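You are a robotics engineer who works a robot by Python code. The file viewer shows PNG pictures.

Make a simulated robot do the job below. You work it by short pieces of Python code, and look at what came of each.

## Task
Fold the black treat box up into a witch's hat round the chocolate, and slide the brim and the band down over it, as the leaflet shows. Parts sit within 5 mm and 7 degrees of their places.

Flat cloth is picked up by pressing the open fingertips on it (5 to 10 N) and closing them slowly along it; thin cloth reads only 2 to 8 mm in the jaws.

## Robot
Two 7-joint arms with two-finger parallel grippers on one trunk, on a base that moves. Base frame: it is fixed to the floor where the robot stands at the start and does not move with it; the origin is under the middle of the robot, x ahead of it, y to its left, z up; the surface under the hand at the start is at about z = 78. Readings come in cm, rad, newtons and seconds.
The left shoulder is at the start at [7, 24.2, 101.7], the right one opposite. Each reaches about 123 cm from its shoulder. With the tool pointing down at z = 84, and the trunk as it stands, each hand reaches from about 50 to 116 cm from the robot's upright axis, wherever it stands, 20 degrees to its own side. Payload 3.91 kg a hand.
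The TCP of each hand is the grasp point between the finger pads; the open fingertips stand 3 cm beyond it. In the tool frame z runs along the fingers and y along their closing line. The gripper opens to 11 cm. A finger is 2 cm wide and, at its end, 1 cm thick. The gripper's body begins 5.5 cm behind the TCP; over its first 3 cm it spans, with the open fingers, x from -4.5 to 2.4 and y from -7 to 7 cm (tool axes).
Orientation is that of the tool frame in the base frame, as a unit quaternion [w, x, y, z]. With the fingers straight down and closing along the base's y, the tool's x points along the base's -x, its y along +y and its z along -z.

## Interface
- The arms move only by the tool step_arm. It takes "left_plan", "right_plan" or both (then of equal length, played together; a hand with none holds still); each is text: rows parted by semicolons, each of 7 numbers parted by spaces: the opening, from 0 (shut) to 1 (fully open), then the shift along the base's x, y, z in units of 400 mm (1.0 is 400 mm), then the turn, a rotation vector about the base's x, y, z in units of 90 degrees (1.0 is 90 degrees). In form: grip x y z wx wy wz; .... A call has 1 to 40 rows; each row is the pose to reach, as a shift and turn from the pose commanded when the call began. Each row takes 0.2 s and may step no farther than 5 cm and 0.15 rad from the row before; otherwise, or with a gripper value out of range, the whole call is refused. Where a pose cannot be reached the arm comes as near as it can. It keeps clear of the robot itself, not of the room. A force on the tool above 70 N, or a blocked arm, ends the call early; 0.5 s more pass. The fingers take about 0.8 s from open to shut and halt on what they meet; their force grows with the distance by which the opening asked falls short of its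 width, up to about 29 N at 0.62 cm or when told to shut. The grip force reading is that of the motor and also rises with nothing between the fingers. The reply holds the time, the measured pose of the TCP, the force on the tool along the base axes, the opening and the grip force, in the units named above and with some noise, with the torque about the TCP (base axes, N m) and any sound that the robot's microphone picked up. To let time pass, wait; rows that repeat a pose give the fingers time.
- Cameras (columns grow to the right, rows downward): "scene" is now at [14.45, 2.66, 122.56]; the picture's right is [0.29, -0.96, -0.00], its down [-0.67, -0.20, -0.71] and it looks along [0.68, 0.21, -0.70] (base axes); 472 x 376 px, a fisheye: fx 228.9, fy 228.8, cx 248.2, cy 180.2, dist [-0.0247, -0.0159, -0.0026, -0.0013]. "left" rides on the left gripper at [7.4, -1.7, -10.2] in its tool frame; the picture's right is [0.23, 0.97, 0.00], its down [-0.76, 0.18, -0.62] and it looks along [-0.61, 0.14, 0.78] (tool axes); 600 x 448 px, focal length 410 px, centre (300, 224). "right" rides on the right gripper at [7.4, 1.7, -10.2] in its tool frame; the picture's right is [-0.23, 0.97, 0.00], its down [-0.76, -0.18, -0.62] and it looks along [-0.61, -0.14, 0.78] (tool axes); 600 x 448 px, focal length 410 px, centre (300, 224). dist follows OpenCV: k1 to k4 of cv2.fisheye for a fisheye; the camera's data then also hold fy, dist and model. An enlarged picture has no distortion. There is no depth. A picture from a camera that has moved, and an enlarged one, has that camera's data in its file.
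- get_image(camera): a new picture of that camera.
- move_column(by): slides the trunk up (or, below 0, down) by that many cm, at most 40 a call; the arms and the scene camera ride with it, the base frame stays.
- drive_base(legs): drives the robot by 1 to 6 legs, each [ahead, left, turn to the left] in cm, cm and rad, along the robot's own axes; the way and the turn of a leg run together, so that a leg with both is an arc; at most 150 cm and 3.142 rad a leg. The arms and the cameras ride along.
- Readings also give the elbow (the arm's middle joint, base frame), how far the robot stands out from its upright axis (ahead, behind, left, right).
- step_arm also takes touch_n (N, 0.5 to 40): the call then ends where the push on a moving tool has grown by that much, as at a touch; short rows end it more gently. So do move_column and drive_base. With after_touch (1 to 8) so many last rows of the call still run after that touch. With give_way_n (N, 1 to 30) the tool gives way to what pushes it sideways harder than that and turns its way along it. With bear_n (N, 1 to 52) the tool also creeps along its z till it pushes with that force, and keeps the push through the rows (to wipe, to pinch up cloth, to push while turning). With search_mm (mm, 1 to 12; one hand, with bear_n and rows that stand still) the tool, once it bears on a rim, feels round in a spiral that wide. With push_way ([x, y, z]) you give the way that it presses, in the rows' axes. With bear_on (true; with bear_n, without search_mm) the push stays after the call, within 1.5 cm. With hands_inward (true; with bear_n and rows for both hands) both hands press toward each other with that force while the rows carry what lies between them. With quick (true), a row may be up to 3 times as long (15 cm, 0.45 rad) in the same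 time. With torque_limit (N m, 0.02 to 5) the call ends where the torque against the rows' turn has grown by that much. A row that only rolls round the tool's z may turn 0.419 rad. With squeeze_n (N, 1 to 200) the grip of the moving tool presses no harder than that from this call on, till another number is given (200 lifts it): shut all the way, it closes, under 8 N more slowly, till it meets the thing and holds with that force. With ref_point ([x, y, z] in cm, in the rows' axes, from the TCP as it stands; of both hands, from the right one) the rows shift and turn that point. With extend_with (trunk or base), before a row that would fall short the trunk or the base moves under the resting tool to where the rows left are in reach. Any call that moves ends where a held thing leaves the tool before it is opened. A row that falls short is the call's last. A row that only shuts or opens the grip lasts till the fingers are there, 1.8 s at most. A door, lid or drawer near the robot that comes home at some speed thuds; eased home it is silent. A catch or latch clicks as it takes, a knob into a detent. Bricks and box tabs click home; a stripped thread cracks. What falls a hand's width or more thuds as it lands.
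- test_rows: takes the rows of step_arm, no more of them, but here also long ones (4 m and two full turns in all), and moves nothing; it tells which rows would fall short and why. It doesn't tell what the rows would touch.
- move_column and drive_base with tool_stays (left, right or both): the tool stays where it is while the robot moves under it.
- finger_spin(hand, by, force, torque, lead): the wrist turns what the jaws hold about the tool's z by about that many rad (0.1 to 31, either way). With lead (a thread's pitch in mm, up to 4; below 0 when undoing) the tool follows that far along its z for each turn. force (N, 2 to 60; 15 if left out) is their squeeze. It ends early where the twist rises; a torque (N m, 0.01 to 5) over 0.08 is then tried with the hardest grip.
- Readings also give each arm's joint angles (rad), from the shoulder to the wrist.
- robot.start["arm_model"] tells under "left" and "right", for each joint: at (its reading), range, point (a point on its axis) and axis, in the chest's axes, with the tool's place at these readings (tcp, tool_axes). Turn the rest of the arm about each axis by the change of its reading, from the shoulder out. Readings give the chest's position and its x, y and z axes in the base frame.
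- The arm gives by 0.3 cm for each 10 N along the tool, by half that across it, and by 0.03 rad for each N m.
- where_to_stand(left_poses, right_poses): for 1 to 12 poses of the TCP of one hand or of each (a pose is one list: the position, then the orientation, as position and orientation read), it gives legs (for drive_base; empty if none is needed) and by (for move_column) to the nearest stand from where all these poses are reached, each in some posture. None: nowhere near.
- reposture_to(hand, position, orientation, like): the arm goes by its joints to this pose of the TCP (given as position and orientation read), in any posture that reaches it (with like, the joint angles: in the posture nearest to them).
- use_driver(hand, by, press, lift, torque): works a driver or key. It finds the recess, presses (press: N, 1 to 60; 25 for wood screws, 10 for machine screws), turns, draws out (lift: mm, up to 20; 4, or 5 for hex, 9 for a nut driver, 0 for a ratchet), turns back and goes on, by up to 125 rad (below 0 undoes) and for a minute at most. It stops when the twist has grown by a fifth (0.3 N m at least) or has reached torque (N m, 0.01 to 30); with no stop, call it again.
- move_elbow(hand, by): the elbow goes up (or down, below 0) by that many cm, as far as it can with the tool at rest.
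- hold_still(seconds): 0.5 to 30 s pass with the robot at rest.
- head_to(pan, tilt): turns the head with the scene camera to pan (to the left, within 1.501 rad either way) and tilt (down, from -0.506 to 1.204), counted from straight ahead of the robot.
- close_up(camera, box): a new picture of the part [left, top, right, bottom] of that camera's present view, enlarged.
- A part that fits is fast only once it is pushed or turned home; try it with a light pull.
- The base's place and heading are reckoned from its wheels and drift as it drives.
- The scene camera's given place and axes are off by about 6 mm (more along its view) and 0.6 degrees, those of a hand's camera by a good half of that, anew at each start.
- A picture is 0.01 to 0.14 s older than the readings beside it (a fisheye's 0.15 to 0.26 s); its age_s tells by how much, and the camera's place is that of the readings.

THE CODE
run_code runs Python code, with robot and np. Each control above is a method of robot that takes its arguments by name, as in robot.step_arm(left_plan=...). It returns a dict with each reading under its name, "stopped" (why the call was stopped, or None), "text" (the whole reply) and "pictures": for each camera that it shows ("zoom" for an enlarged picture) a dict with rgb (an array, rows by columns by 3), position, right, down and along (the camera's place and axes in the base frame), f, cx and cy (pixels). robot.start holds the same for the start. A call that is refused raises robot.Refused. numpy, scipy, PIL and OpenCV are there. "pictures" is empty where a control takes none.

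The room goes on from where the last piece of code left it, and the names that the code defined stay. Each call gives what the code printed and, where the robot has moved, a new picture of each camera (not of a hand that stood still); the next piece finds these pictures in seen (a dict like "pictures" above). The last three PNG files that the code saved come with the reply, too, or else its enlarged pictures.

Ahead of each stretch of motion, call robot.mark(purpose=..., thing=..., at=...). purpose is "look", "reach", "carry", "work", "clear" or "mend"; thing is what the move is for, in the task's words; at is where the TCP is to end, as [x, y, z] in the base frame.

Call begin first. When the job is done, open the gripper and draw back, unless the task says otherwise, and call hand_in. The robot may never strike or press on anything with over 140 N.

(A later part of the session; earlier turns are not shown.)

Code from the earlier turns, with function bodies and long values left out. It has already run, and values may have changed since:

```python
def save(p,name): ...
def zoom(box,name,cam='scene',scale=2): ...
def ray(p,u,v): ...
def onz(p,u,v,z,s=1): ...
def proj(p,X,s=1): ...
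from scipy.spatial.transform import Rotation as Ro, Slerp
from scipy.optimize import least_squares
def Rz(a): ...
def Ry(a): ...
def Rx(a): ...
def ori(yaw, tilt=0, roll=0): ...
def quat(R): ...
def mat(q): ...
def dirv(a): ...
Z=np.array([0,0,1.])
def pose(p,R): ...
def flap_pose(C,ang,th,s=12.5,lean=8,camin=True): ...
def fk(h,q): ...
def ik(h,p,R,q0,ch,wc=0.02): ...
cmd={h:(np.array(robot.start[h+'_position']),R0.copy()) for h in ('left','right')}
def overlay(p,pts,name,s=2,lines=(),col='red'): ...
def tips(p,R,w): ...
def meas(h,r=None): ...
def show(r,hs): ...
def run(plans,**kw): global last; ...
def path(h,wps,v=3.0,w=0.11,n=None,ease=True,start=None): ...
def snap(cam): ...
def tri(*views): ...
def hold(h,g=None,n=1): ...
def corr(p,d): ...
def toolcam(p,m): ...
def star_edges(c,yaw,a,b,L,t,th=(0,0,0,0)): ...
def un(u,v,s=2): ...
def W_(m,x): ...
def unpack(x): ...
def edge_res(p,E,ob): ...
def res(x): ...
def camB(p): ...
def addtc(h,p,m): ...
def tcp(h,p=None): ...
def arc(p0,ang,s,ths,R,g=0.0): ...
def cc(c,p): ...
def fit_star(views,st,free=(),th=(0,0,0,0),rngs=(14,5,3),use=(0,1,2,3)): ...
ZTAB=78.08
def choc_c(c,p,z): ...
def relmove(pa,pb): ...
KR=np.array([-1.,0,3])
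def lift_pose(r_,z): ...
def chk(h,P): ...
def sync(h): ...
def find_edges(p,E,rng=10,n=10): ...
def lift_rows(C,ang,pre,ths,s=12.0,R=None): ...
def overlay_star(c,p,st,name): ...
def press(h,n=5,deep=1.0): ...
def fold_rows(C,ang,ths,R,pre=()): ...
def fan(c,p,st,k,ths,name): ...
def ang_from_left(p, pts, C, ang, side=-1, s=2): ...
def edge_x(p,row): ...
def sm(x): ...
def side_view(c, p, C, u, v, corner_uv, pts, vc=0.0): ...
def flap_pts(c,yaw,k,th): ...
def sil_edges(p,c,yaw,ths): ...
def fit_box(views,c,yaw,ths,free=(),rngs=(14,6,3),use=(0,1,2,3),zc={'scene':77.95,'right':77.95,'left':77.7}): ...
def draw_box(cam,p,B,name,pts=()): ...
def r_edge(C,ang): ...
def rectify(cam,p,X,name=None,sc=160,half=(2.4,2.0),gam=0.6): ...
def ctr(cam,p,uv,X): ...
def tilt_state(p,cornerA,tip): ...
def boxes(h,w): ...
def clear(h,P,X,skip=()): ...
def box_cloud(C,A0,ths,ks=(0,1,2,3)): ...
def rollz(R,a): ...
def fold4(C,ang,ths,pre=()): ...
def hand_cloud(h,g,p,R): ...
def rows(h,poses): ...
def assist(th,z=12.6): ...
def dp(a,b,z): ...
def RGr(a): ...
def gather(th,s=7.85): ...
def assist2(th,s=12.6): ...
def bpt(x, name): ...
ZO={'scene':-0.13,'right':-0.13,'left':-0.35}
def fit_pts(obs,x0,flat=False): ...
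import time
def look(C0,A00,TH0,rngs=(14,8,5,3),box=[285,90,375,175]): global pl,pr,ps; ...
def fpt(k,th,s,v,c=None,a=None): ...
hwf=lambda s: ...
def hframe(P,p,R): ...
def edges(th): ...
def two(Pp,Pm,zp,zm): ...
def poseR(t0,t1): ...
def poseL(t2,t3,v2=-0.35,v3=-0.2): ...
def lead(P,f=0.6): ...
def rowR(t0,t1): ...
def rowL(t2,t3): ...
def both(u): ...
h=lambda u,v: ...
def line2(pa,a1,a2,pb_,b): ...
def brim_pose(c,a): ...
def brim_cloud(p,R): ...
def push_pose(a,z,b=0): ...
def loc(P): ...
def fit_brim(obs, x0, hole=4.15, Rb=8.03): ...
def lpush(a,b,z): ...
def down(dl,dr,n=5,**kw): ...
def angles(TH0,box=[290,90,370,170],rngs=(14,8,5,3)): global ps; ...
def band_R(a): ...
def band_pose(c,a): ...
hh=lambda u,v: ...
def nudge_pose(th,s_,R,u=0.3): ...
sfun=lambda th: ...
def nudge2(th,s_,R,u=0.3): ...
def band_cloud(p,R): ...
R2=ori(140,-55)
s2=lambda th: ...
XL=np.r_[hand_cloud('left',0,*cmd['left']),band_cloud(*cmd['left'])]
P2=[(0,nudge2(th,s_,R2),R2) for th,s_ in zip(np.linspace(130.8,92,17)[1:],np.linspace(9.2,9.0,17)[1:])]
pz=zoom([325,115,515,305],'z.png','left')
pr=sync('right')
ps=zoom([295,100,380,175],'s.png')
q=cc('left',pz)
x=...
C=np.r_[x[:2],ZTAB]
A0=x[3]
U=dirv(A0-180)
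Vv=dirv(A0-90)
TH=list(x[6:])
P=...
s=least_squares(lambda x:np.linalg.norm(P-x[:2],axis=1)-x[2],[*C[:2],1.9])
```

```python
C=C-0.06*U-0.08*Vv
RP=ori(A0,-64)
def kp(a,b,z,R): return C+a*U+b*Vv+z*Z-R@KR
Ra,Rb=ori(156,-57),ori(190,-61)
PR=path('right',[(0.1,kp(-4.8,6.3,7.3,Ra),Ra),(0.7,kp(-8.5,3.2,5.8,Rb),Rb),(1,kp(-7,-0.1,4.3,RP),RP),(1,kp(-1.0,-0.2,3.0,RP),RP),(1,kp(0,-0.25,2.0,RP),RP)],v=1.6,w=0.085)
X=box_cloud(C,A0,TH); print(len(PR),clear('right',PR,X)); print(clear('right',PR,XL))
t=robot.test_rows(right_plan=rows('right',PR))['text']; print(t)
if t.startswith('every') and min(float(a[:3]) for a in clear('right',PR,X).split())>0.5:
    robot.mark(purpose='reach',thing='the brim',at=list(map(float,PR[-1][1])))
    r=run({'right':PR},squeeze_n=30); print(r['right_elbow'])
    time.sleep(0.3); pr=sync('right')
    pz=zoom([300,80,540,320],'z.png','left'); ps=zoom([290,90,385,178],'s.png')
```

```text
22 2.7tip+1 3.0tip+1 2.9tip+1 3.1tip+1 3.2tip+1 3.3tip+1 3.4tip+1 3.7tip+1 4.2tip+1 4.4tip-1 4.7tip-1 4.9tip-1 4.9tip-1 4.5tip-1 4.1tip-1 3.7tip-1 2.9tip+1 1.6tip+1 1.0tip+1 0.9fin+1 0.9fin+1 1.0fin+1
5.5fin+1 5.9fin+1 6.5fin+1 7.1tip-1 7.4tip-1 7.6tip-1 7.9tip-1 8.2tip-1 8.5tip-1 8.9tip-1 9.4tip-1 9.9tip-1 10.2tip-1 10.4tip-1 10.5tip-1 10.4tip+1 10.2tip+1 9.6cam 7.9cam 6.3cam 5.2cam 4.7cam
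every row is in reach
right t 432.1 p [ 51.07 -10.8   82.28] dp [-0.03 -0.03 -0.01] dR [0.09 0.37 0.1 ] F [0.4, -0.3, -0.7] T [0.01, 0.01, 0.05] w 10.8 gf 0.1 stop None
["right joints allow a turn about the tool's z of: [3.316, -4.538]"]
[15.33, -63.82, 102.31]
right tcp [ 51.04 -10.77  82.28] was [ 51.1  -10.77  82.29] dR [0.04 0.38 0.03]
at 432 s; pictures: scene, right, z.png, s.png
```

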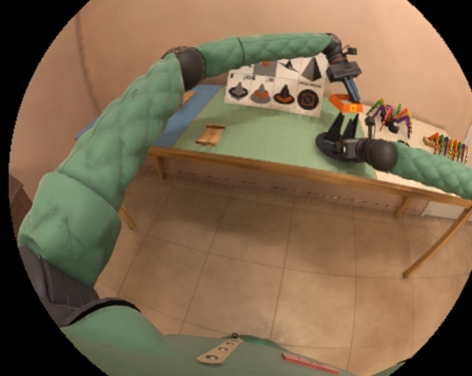

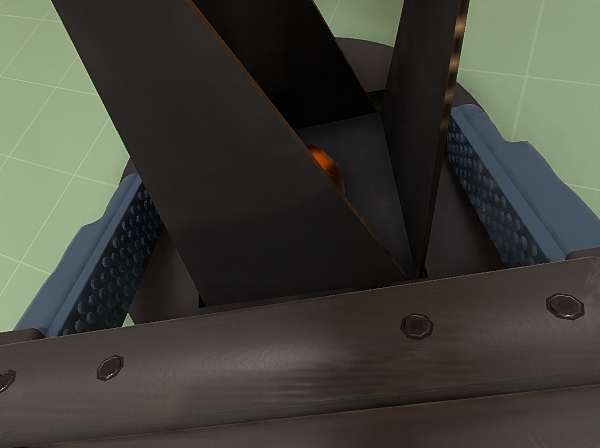

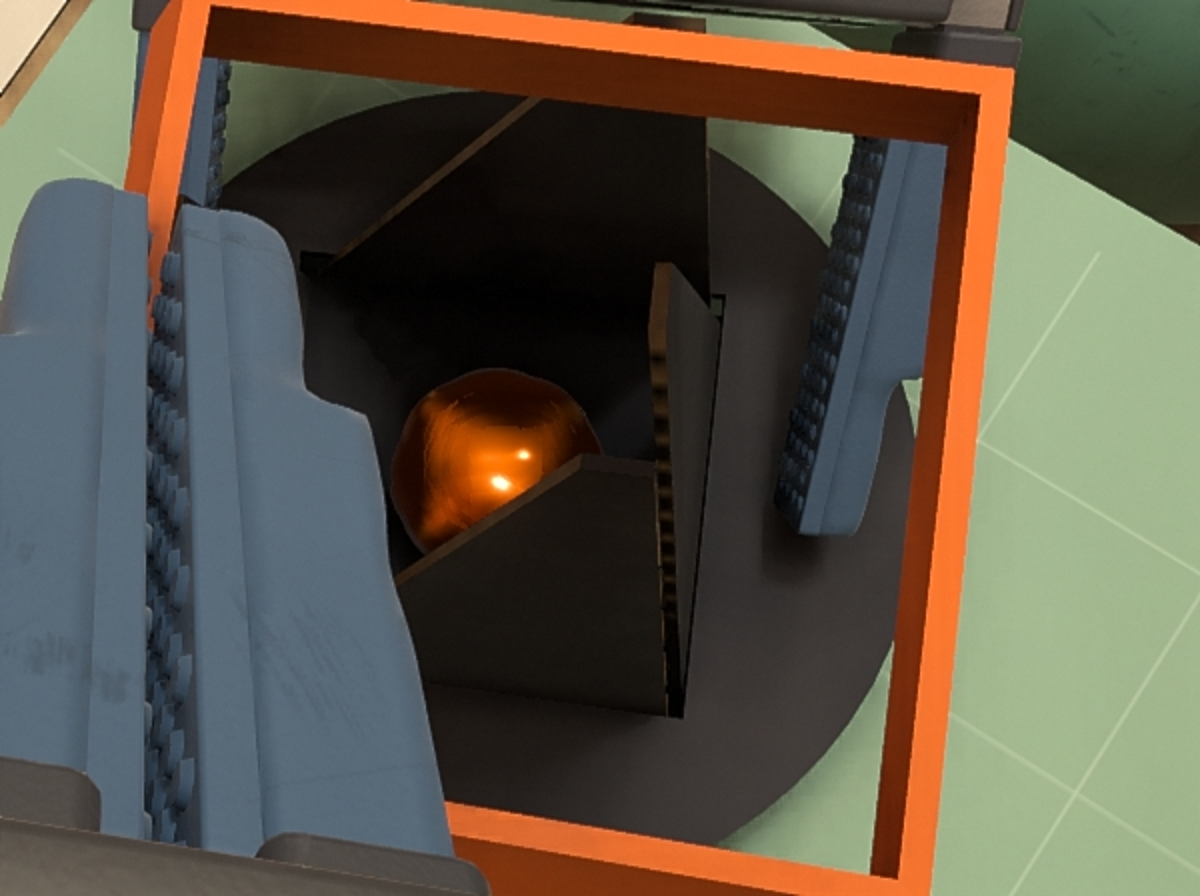

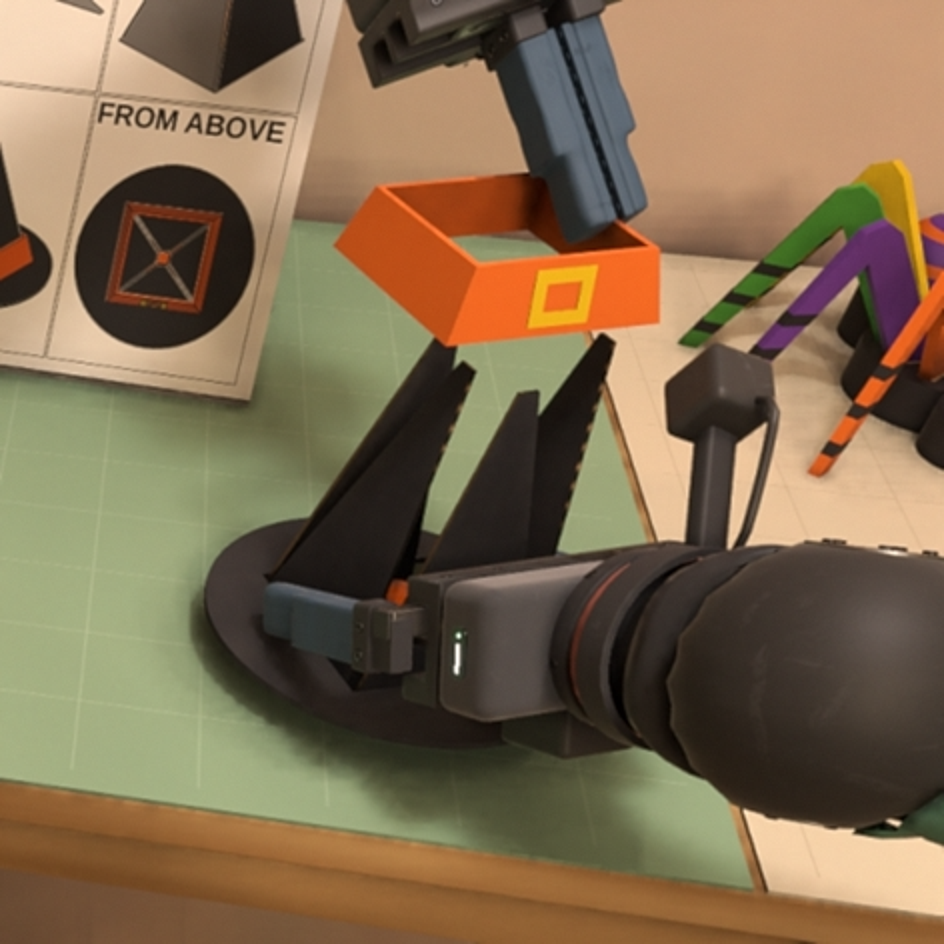

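```python
robot.mark(purpose='work',thing='slide the brim down',at=list(map(float,kp(0.15,0,1.05,RP))))
PR=path('right',[(1,kp(0.15,-0.25,1.65,RP),RP),(1,kp(0.15,0.05,1.05,RP),RP)],n=7,ease=False)
r=run({'right':PR+PR[-1:]*2},touch_n=8)
time.sleep(0.3); p_,R_=meas('right'); print(loc(p_+R_@np.array(KR)))
pz=zoom([300,80,540,320],'z.png','left'); TH=angles([98,97,100,103],box=[290,90,385,178],rngs=(25,14,8,5,3))
```

```text
right t 434.1 p [ 51.25 -10.43  81.5 ] dp [0.17 0.01 0.16] dR [ 0.08  0.26 -0.07] F [0.5, 0.8, 3.0] T [-0.02, -0.04, 0.01] w 10.8 gf 0.1 stop None
["right joints allow a turn about the tool's z of: [3.316, -4.363]"]
[ 0.3  -0.03  1.2 ]
angles [ 98.61 100.36 101.12 100.62] 65
at 434 s; pictures: scene, right, z.png, s.png, s2.png
```

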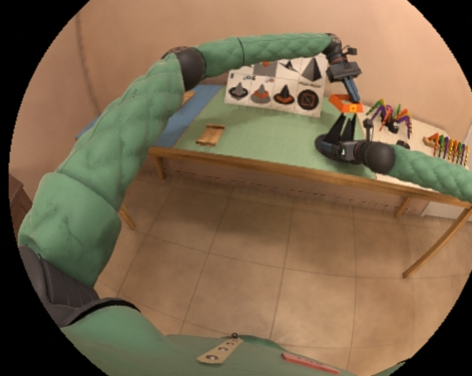

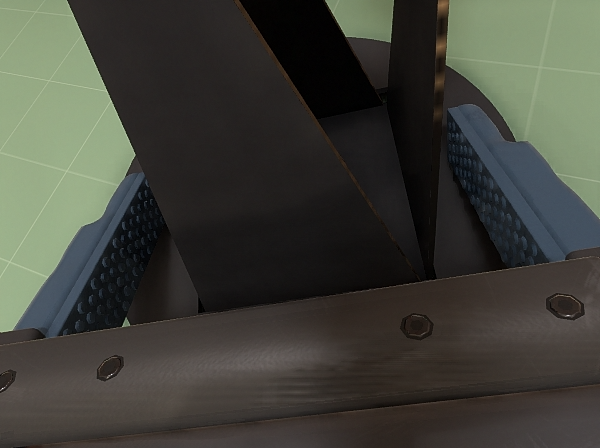

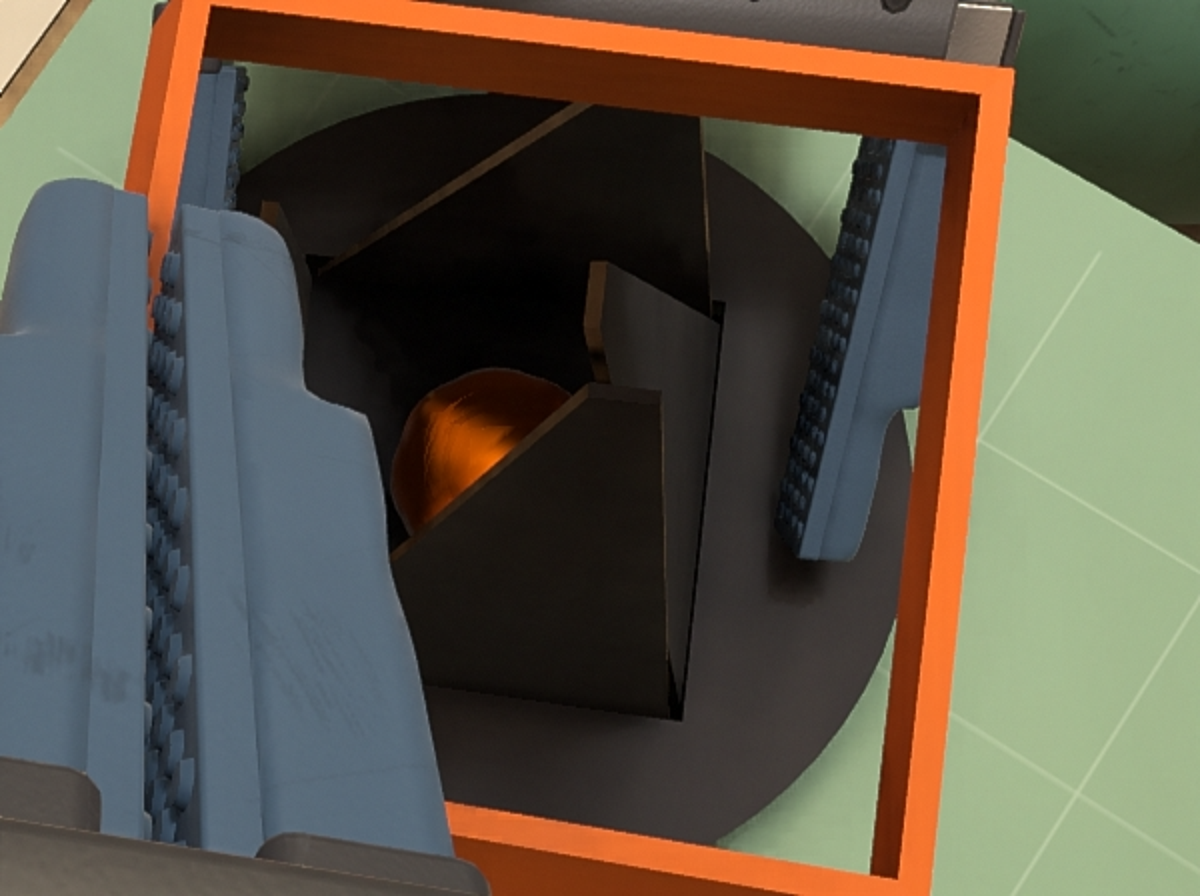

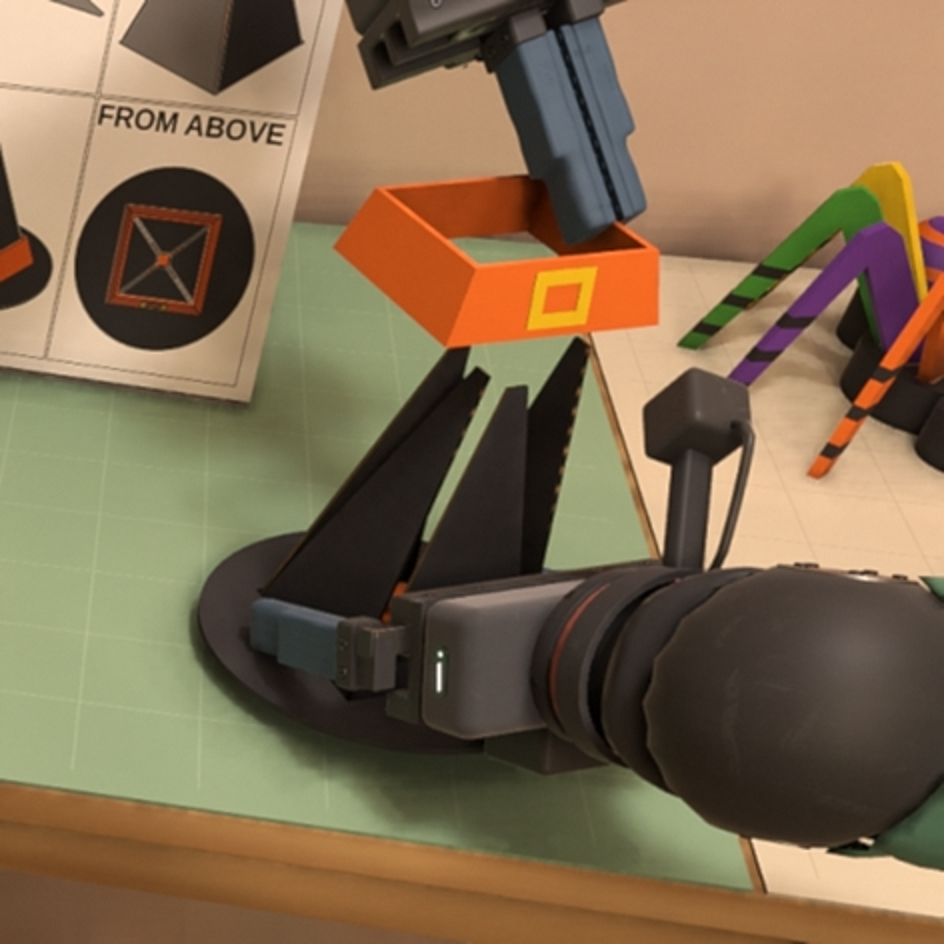

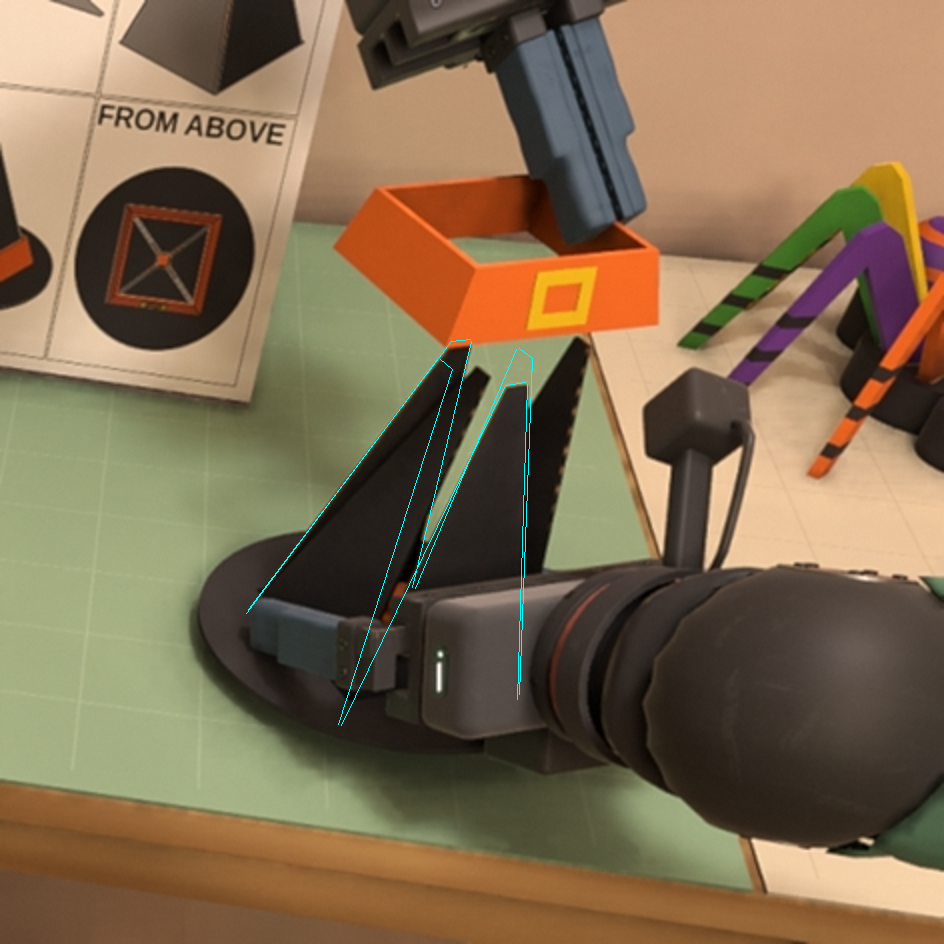

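```python
pl=sync('left')
PR=path('right',[(1,cmd['right'][0]+0.24*Vv-0.05*Z,RP)],n=7,ease=False)
PL=path('left',[(0,*band_pose(C-0.9*Vv+0.3*U+15.1*Z,A0))],n=7)
print(' '.join(clear('right',[b],band_cloud(*a[1:])) for a,b in zip(PL,PR)), clear('left',PL[-1:],hand_cloud('right',*PR[-1])))
robot.mark(purpose='carry',thing='the band',at=list(map(float,band_pose(C-0.8*Vv+0.3*U+7.5*Z,A0)[0])))
r=run({'right':PR,'left':PL})
time.sleep(0.4); p_,R_=meas('right'); print(loc(p_+R_@np.array(KR)))
pz=zoom([300,80,540,320],'z.png','left'); TH=angles([98,97,100,103],box=[290,90,385,178],rngs=(25,14,8,5,3))
```

```text
left tcp [ 58.74 -11.32  97.61] was [ 58.85 -11.32  97.58] dR [-0.19  0.02  0.01]
4.0cam 3.7cam 3.3cam 2.8cam 2.4cam 2.1cam 2.0cam 5.0tip+1
right t 436.7 p [ 51.12 -10.4   81.33] dp [ 0.16 -0.17  0.04] dR [0.07 0.09 0.04] F [-0.4, 0.2, 2.9] T [-0.01, -0.11, -0.02] w 10.8 gf 0.1 stop None
left t 436.7 p [ 56.5  -11.86  97.32] dp [0.04 0.23 0.11] dR [-0.05  0.07 -0.04] F [1.0, 0.6, 0.2] T [0.02, -0.04, 0.03] w 0.16 gf 12.0 stop None
["left joints allow a turn about the tool's z of: [4.538, -1.92]", "right joints allow a turn about the tool's z of: [3.316, -4.363]"]
[0.2  0.06 1.03]
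angles [ 99.67  91.57 102.09 101.67] 42
at 437 s; pictures: scene, left, z.png, s.png, s2.png
```

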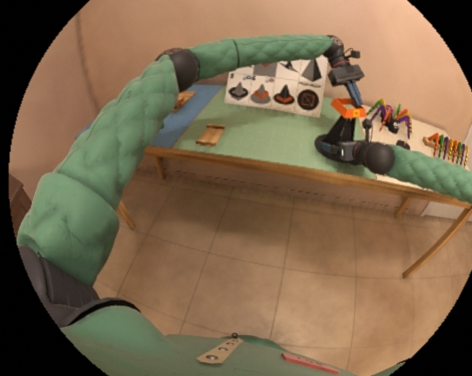

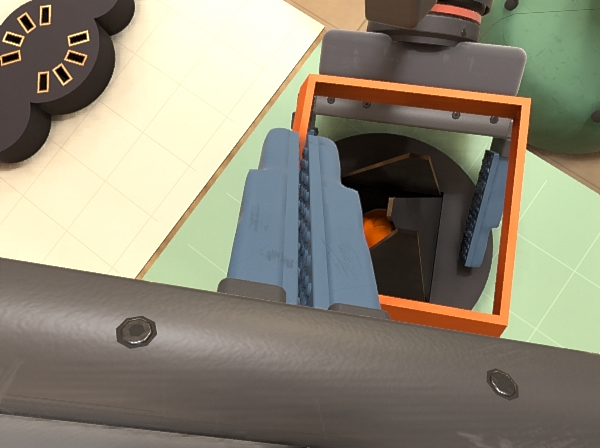

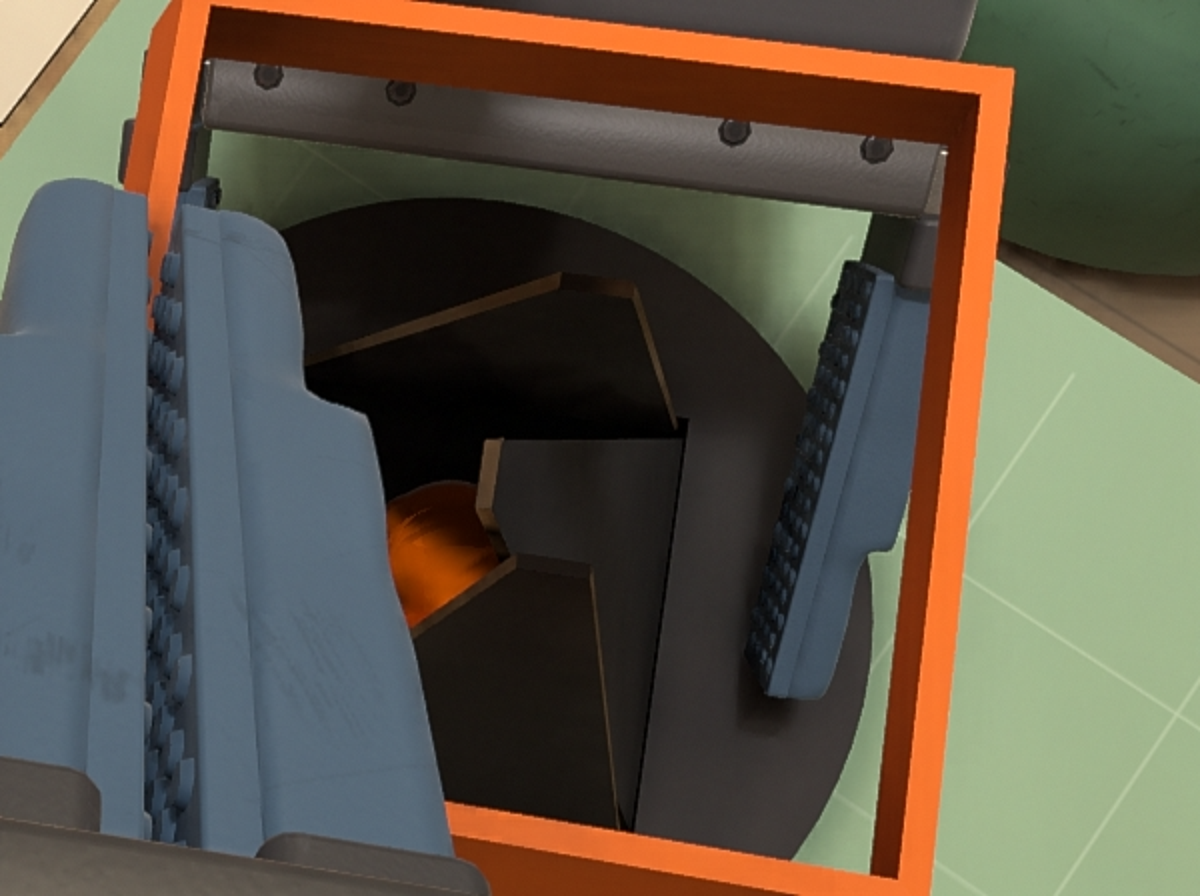

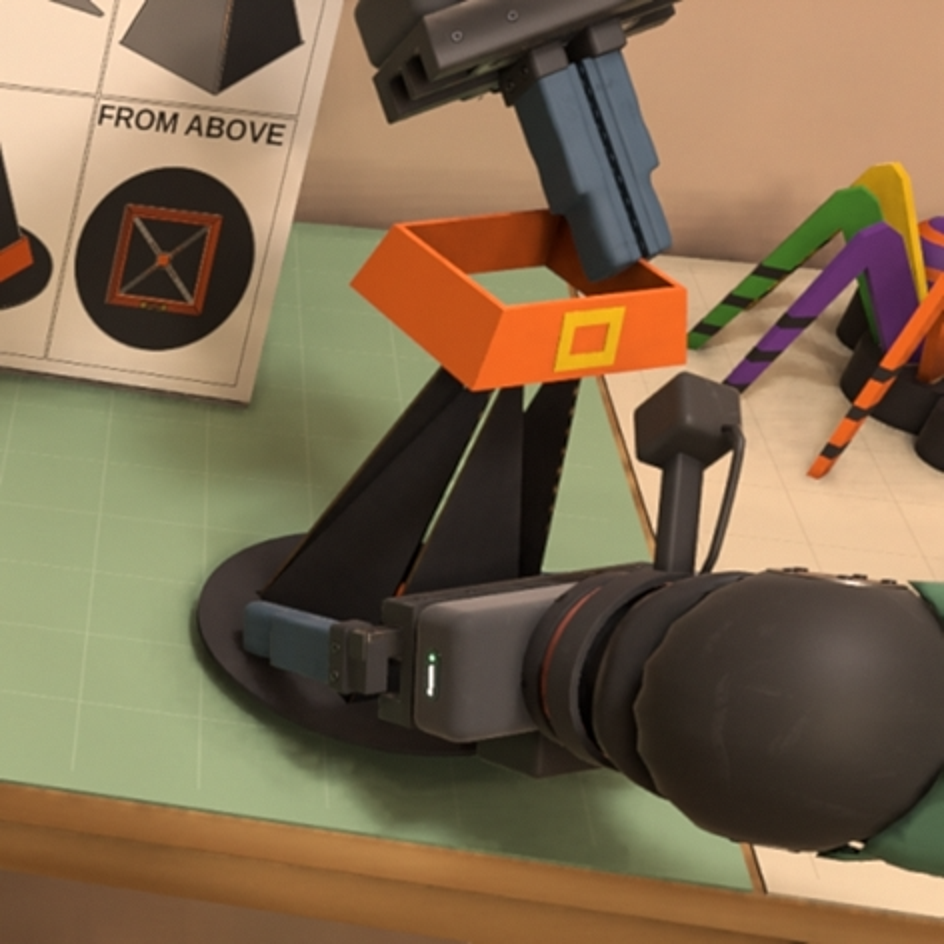

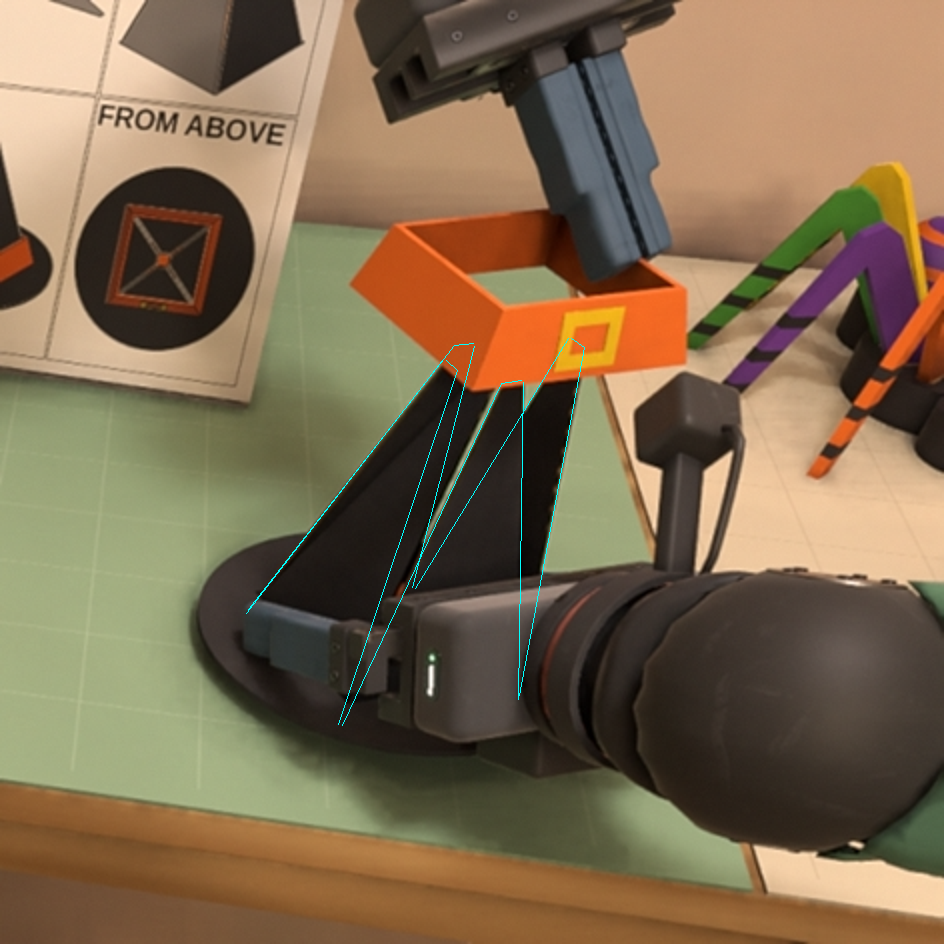

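```python
pl=sync('left'); TH=[99.7,91.5,102,109]
def bp(a,d,h_): return (0,*band_pose(C+a*U-d*Vv+h_*Z,A0))
PL=path('left',[bp(0.35,2.05,14.4),bp(0.35,2.1,11.9),bp(0.4,0.9,10.2),bp(0.65,0.7,7.8),bp(1.05,0.7,5.8)],v=0.55)
X=box_cloud(C,A0,TH,ks=(0,2,3)); print(len(PL),clear('left',PL,X)); print(clear('left',PL,box_cloud(C,A0,TH,ks=(1,))))
print(' '.join(clear('right',hold('right'),band_cloud(*a[1:])) for a in PL), clear('left',PL[-1:],hand_cloud('right',*hold('right')[0])))
t=robot.test_rows(left_plan=rows('left',PL))['text']; print(t)
if t.startswith('every'):
    r=run({'left':PL},touch_n=2.5); print(r['left_elbow'])
    time.sleep(0.3); ps=zoom([290,85,385,178],'s.png')
```

```text
left tcp [ 56.54 -11.87  97.31] was [ 56.46 -12.09  97.21] dR [-0.01  0.16  0.08]
22 4.3tip+1 4.6tip+1 4.9tip+1 4.8fin+1 4.5fin+1 4.3fin+1 4.0fin+1 3.8fin+1 3.6fin+1 3.2fin+1 2.7fin+1 2.3fin+1 2.0fin+1 1.8fin+1 1.7fin+1 1.5fin+1 1.3fin+1 1.2fin+1 1.0fin+1 0.9fin+1 0.8fin+1 0.8fin+1
2.1tip+1 1.9tip+1 1.8tip+1 1.6tip+1 1.3tip+1 1.1tip+1 1.0tip+1 0.8tip+1 0.7tip+1 0.3tip+1 0.0tip+1 0.0tip+1 0.0tip+1 0.0tip-1 0.0tip-1 0.0tip-1 0.0tip-1 0.0tip-1 0.0tip-1 0.0tip-1 0.0tip-1 0.0tip-1
2.1cam 2.2cam 2.2cam 2.4cam 2.6cam 2.6cam 2.6cam 2.8cam 3.0cam 3.2cam 3.4cam 3.3rail 3.0rail 2.7rail 2.4rail 2.3rail 2.2rail 2.0fin+1 1.5fin+1 1.1fin+1 0.8fin+1 0.7fin+1 3.9tip+1
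every row is in reach
left t 441.7 p [ 57.03 -11.67  87.81] dp [ 0.02 -0.13 -0.1 ] dR [-0.07  0.17 -0.06] F [-1.0, 0.1, -0.1] T [-0.02, 0.0, 0.01] w 0.16 gf 11.8 stop None
["left joints allow a turn about the tool's z of: [4.363, -1.92]"]
[31.66, 34.9, 103.12]
at 442 s; pictures: scene, left, s.png
```

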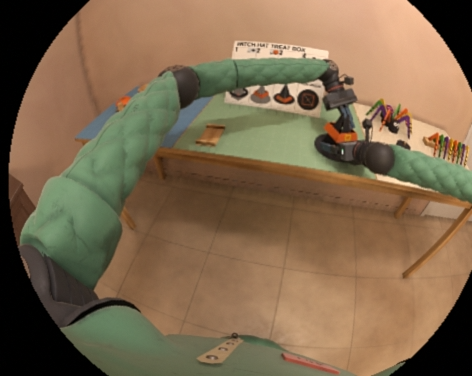

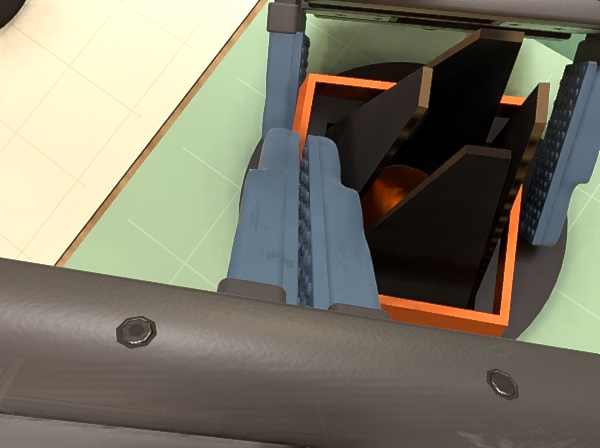

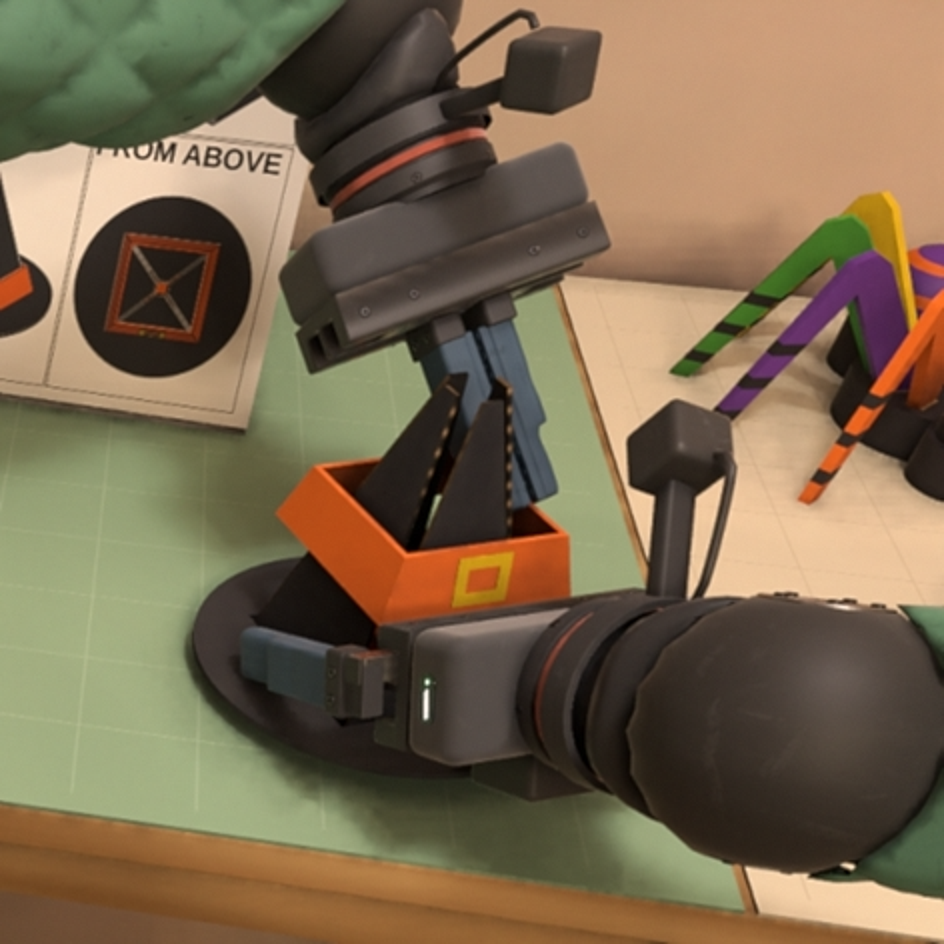

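```python
p0,Rl0=cmd['left']; ax=Rl0[:,2]; g=1.25/11
PL=[(g,p0,Rl0)]*3
PL+=path('left',[(g,p0-2.5*ax+0.5*U-0.2*Vv,Rl0),(g,p0-6.5*ax+1.5*U-0.8*Vv,Rl0)],v=1.0,start=PL[-1])
t=robot.test_rows(left_plan=rows('left',PL))['text']; print(t)
if t.startswith('every'):
    robot.mark(purpose='clear',thing='the band',at=list(map(float,PL[-1][1])))
    r=run({'left':PL})
    time.sleep(0.5); ps=zoom([290,85,385,178],'s.png'); pl=sync('left'); pr=snap('right')[0]; overlay(pl,[],'l.png'); overlay(pr,[],'r.png')
```

```text
every row is in reach
left t 445.4 p [61.86 -8.2  92.28] dp [-0.23 -0.06 -0.08] dR [ 0.27 -0.27 -0.08] F [-1.1, -0.5, -0.2] T [0.01, 0.01, 0.01] w 1.27 gf 0.1 stop None
["left joints allow a turn about the tool's z of: [4.363, -1.92]"]
left tcp [61.89 -8.24 92.18] was [62.09 -8.14 92.36] dR [ 0.23 -0.22 -0.03]
at 445 s; pictures: scene, left, s.png, l.png, r.png
```

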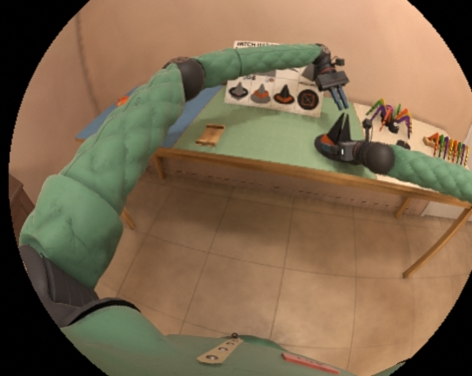

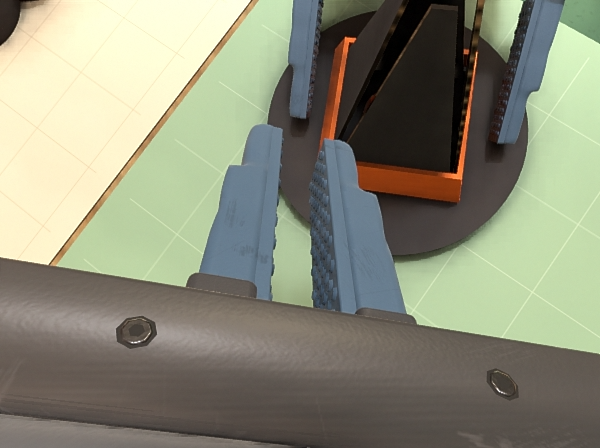

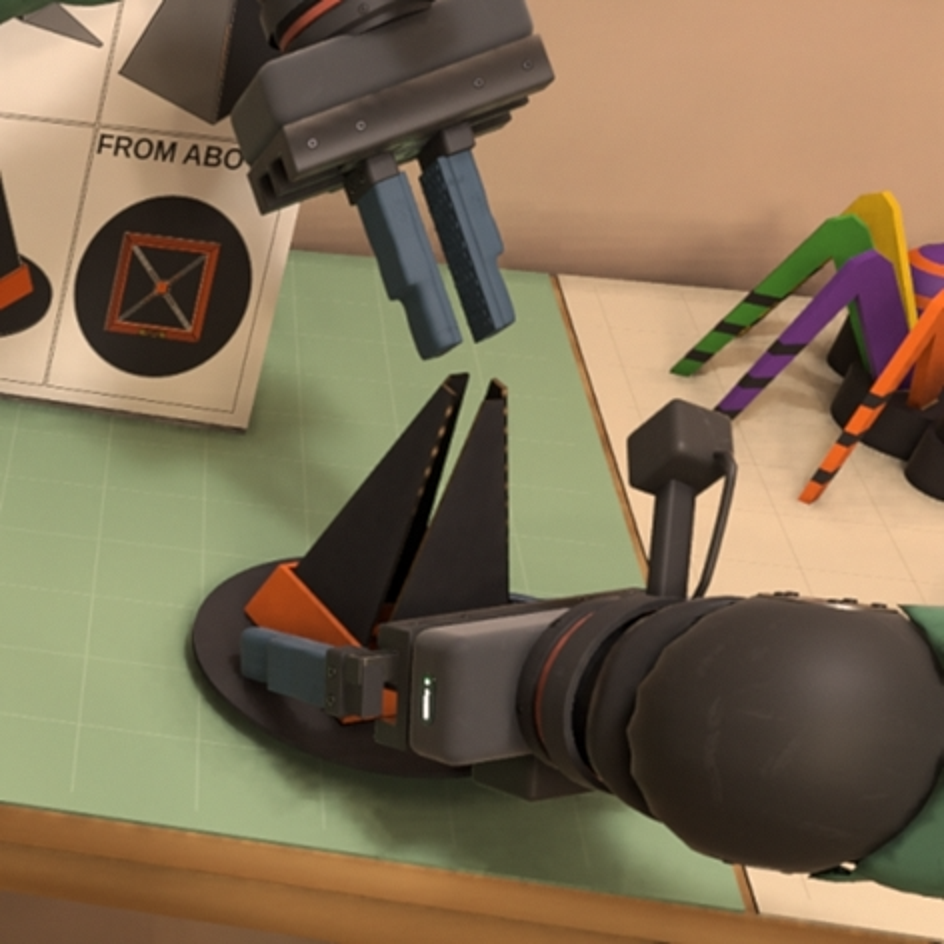

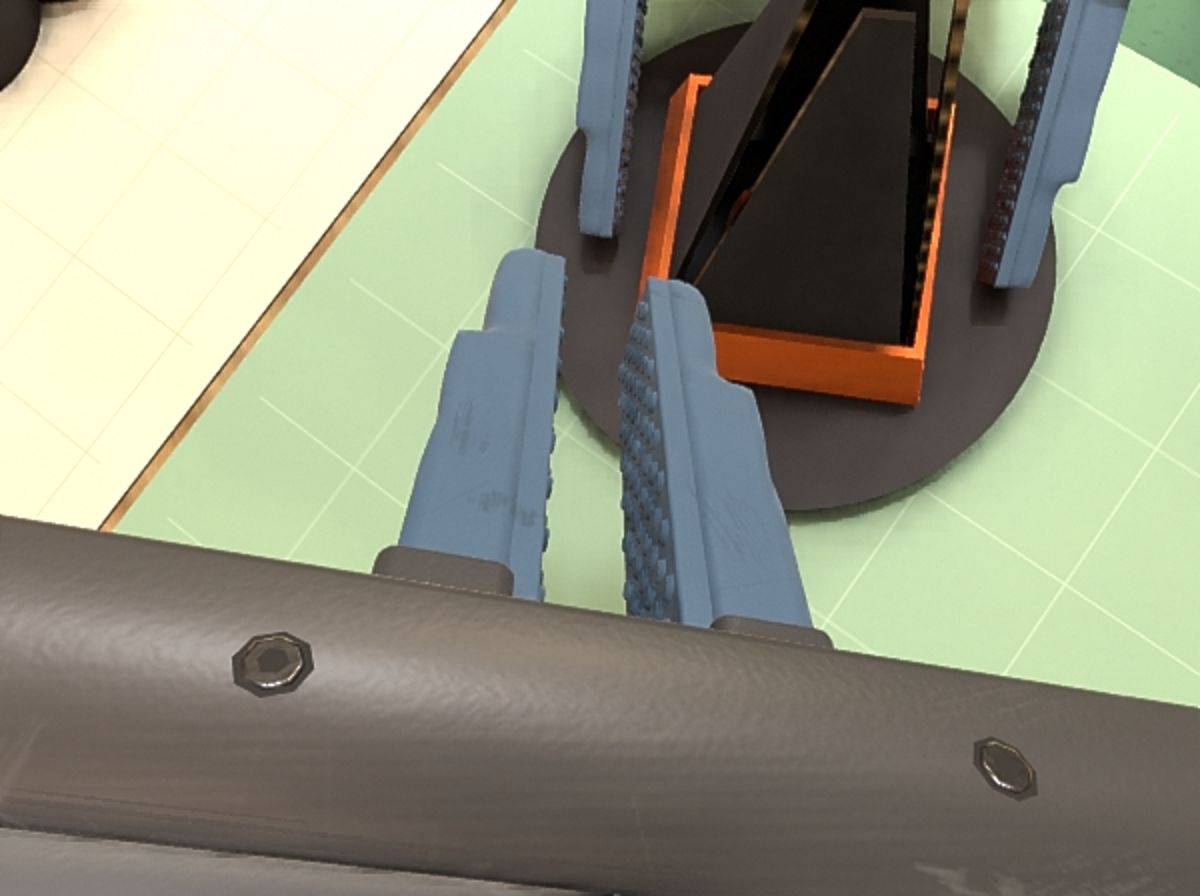

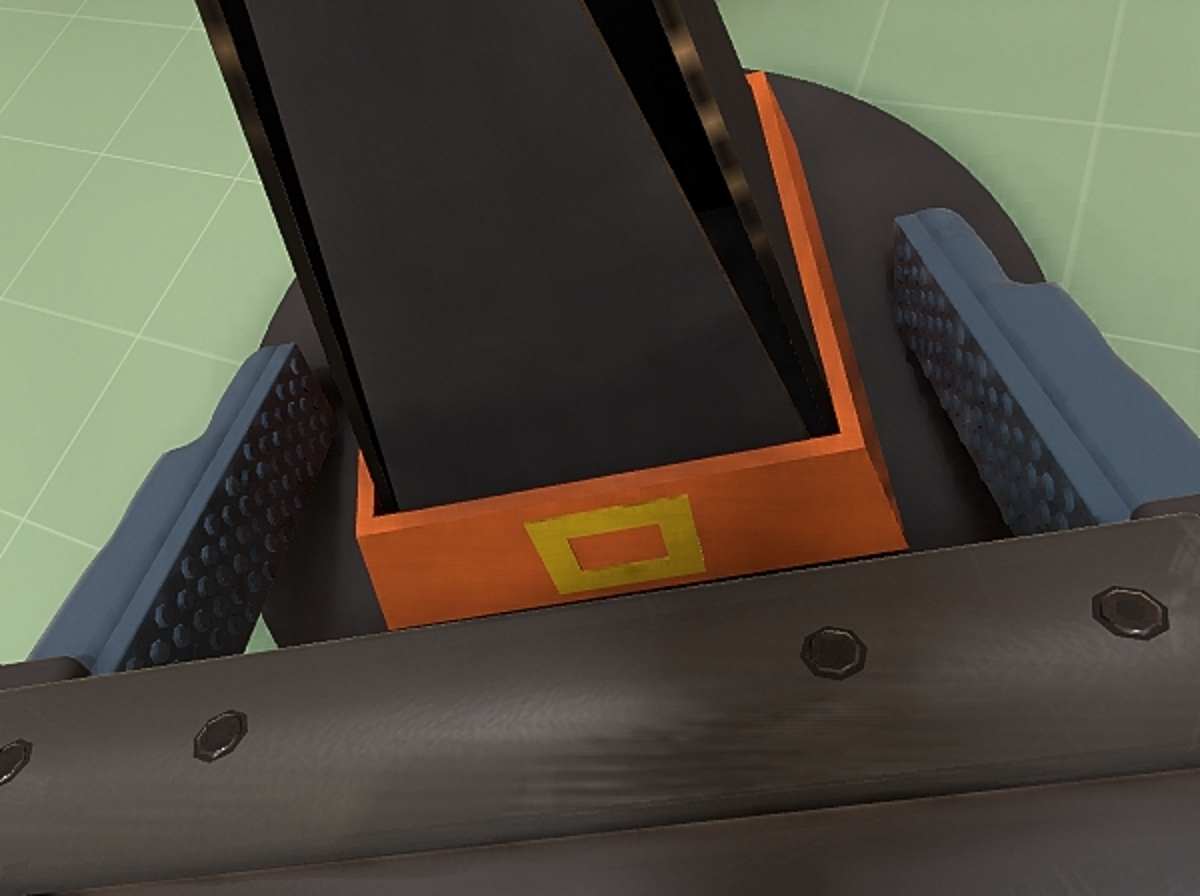

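```python
def fit_band(obs,x0):
    # x: u,v,z(bottom),dyaw,tiltU,tiltV,top half,bottom half,height
    def f(x):
        c=C+x[0]*U+x[1]*Vv+x[2]*Z; Rm=Ro.from_rotvec(np.radians(x[4])*U+np.radians(x[5])*Vv).as_matrix(); res=[]
        for i,(cam,p,d) in enumerate(obs):
            pc=cc(cam,p)
            for n,uv in d.items():
                w,z=(x[6],x[8]) if n[0]=='t' else (x[7],0)
                P=c+ZO[cam]*Z+x[9+3*i:12+3*i]+Rm@(w*2**.5*dirv(A0+x[3]+90*int(n[1])+45)+z*Z); res+=list((proj(pc,P,2)-np.array(uv))*np.linalg.norm(P-np.array(pc['position']))/pc['f']/2)
        return np.r_[res,(x[6:9]-[3.63,4.37,2.72])*.7,x[9:]*0.3]
    s=least_squares(f,np.r_[x0,3.63,4.37,2.72,np.zeros(3*len(obs))]); print('band',s.x[:9].round(2),'cam offs',s.x[9:].round(2),'rms',s.fun.std().round(3)); return s.x
xn=fit_band([('left',pl,{'t0':(689,73),'t3':(955,101),'t2':(923,359),'b2':(917,404)}),
             ('right',pr,{'t3':(357,535),'t0':(864,447),'t1':(763,71),'b3':(388,630),'b0':(908,548)}),
             ('scene',ps,{'b2':(244,609),'t2':(279,565),'b3':(347,722)})],[0,0,1.4,0,0,0])
pr=sync('right'); p_,R_=tcp('right',pr)[:2]; print('K right',loc(p_+R_@np.array(KR)),loc(cmd['right'][0]+RP@KR),'band in right cam',loc(C+xn[0]*U+xn[1]*Vv+xn[12:15]))
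qr=cc('right',pr); print([proj(qr,p_+R_@np.array([a,s*5.4,3]),2) for a in (1,-1) for s in (1,-1)])
```

```text
band [ 0.08  0.04  1.4   0.31 -0.58  2.04  3.68  4.39  2.64] cam offs [-0.   -0.16 -0.05 -0.01  0.21 -0.08  0.01 -0.05  0.13] rms 0.031
right tcp [ 51.06 -10.13  81.26] was [ 50.96 -10.23  81.29] dR [0.12 0.34 0.02]
K right [0.25 0.41 0.9 ] [0.29 0.32 0.97] band in right cam [ 0.18  0.22 -0.08]
[array([888.21, 218.65]), array([297.63, 340.2 ]), array([888.5 , 319.19]), array([342.09, 422.61])]
at 445 s; pictures: none, as the robot has not moved
```

```python
p0=cmd['right'][0]; p1=p0+3.75*Z-0.12*U-0.15*Vv
PR=path('right',[(1,p0+1.2*Z,RP),(9.2/11,p1,RP)],n=6)
PR+=[(w/11,p1,RP) for w in (8.6,8.0,7.45,6.92,6.92)]
robot.mark(purpose='reach',thing='the band',at=list(map(float,p1-0.6*Z)))
r=run({'right':PR},squeeze_n=12)
time.sleep(0.4); ps=zoom([295,100,380,178],'s.png'); pr=sync('right'); overlay(pr,[],'r.png'); pz=zoom([270,0,550,215],'z.png','left')
```

```text
right t 448.3 p [ 51.11 -10.52  85.18] dp [ 0.08 -0.2   0.17] dR [ 0.11  0.53 -0.  ] F [-0.8, 0.2, 0.1] T [-0.01, -0.02, 0.01] w 6.92 gf 0.1 stop None
["right joints allow a turn about the tool's z of: [3.316, -4.538]"]
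right tcp [ 51.05 -10.42  85.09] was [ 51.03 -10.32  85.01] dR [0.14 0.51 0.06]
at 448 s; pictures: scene, right, s.png, r.png, z.png
```

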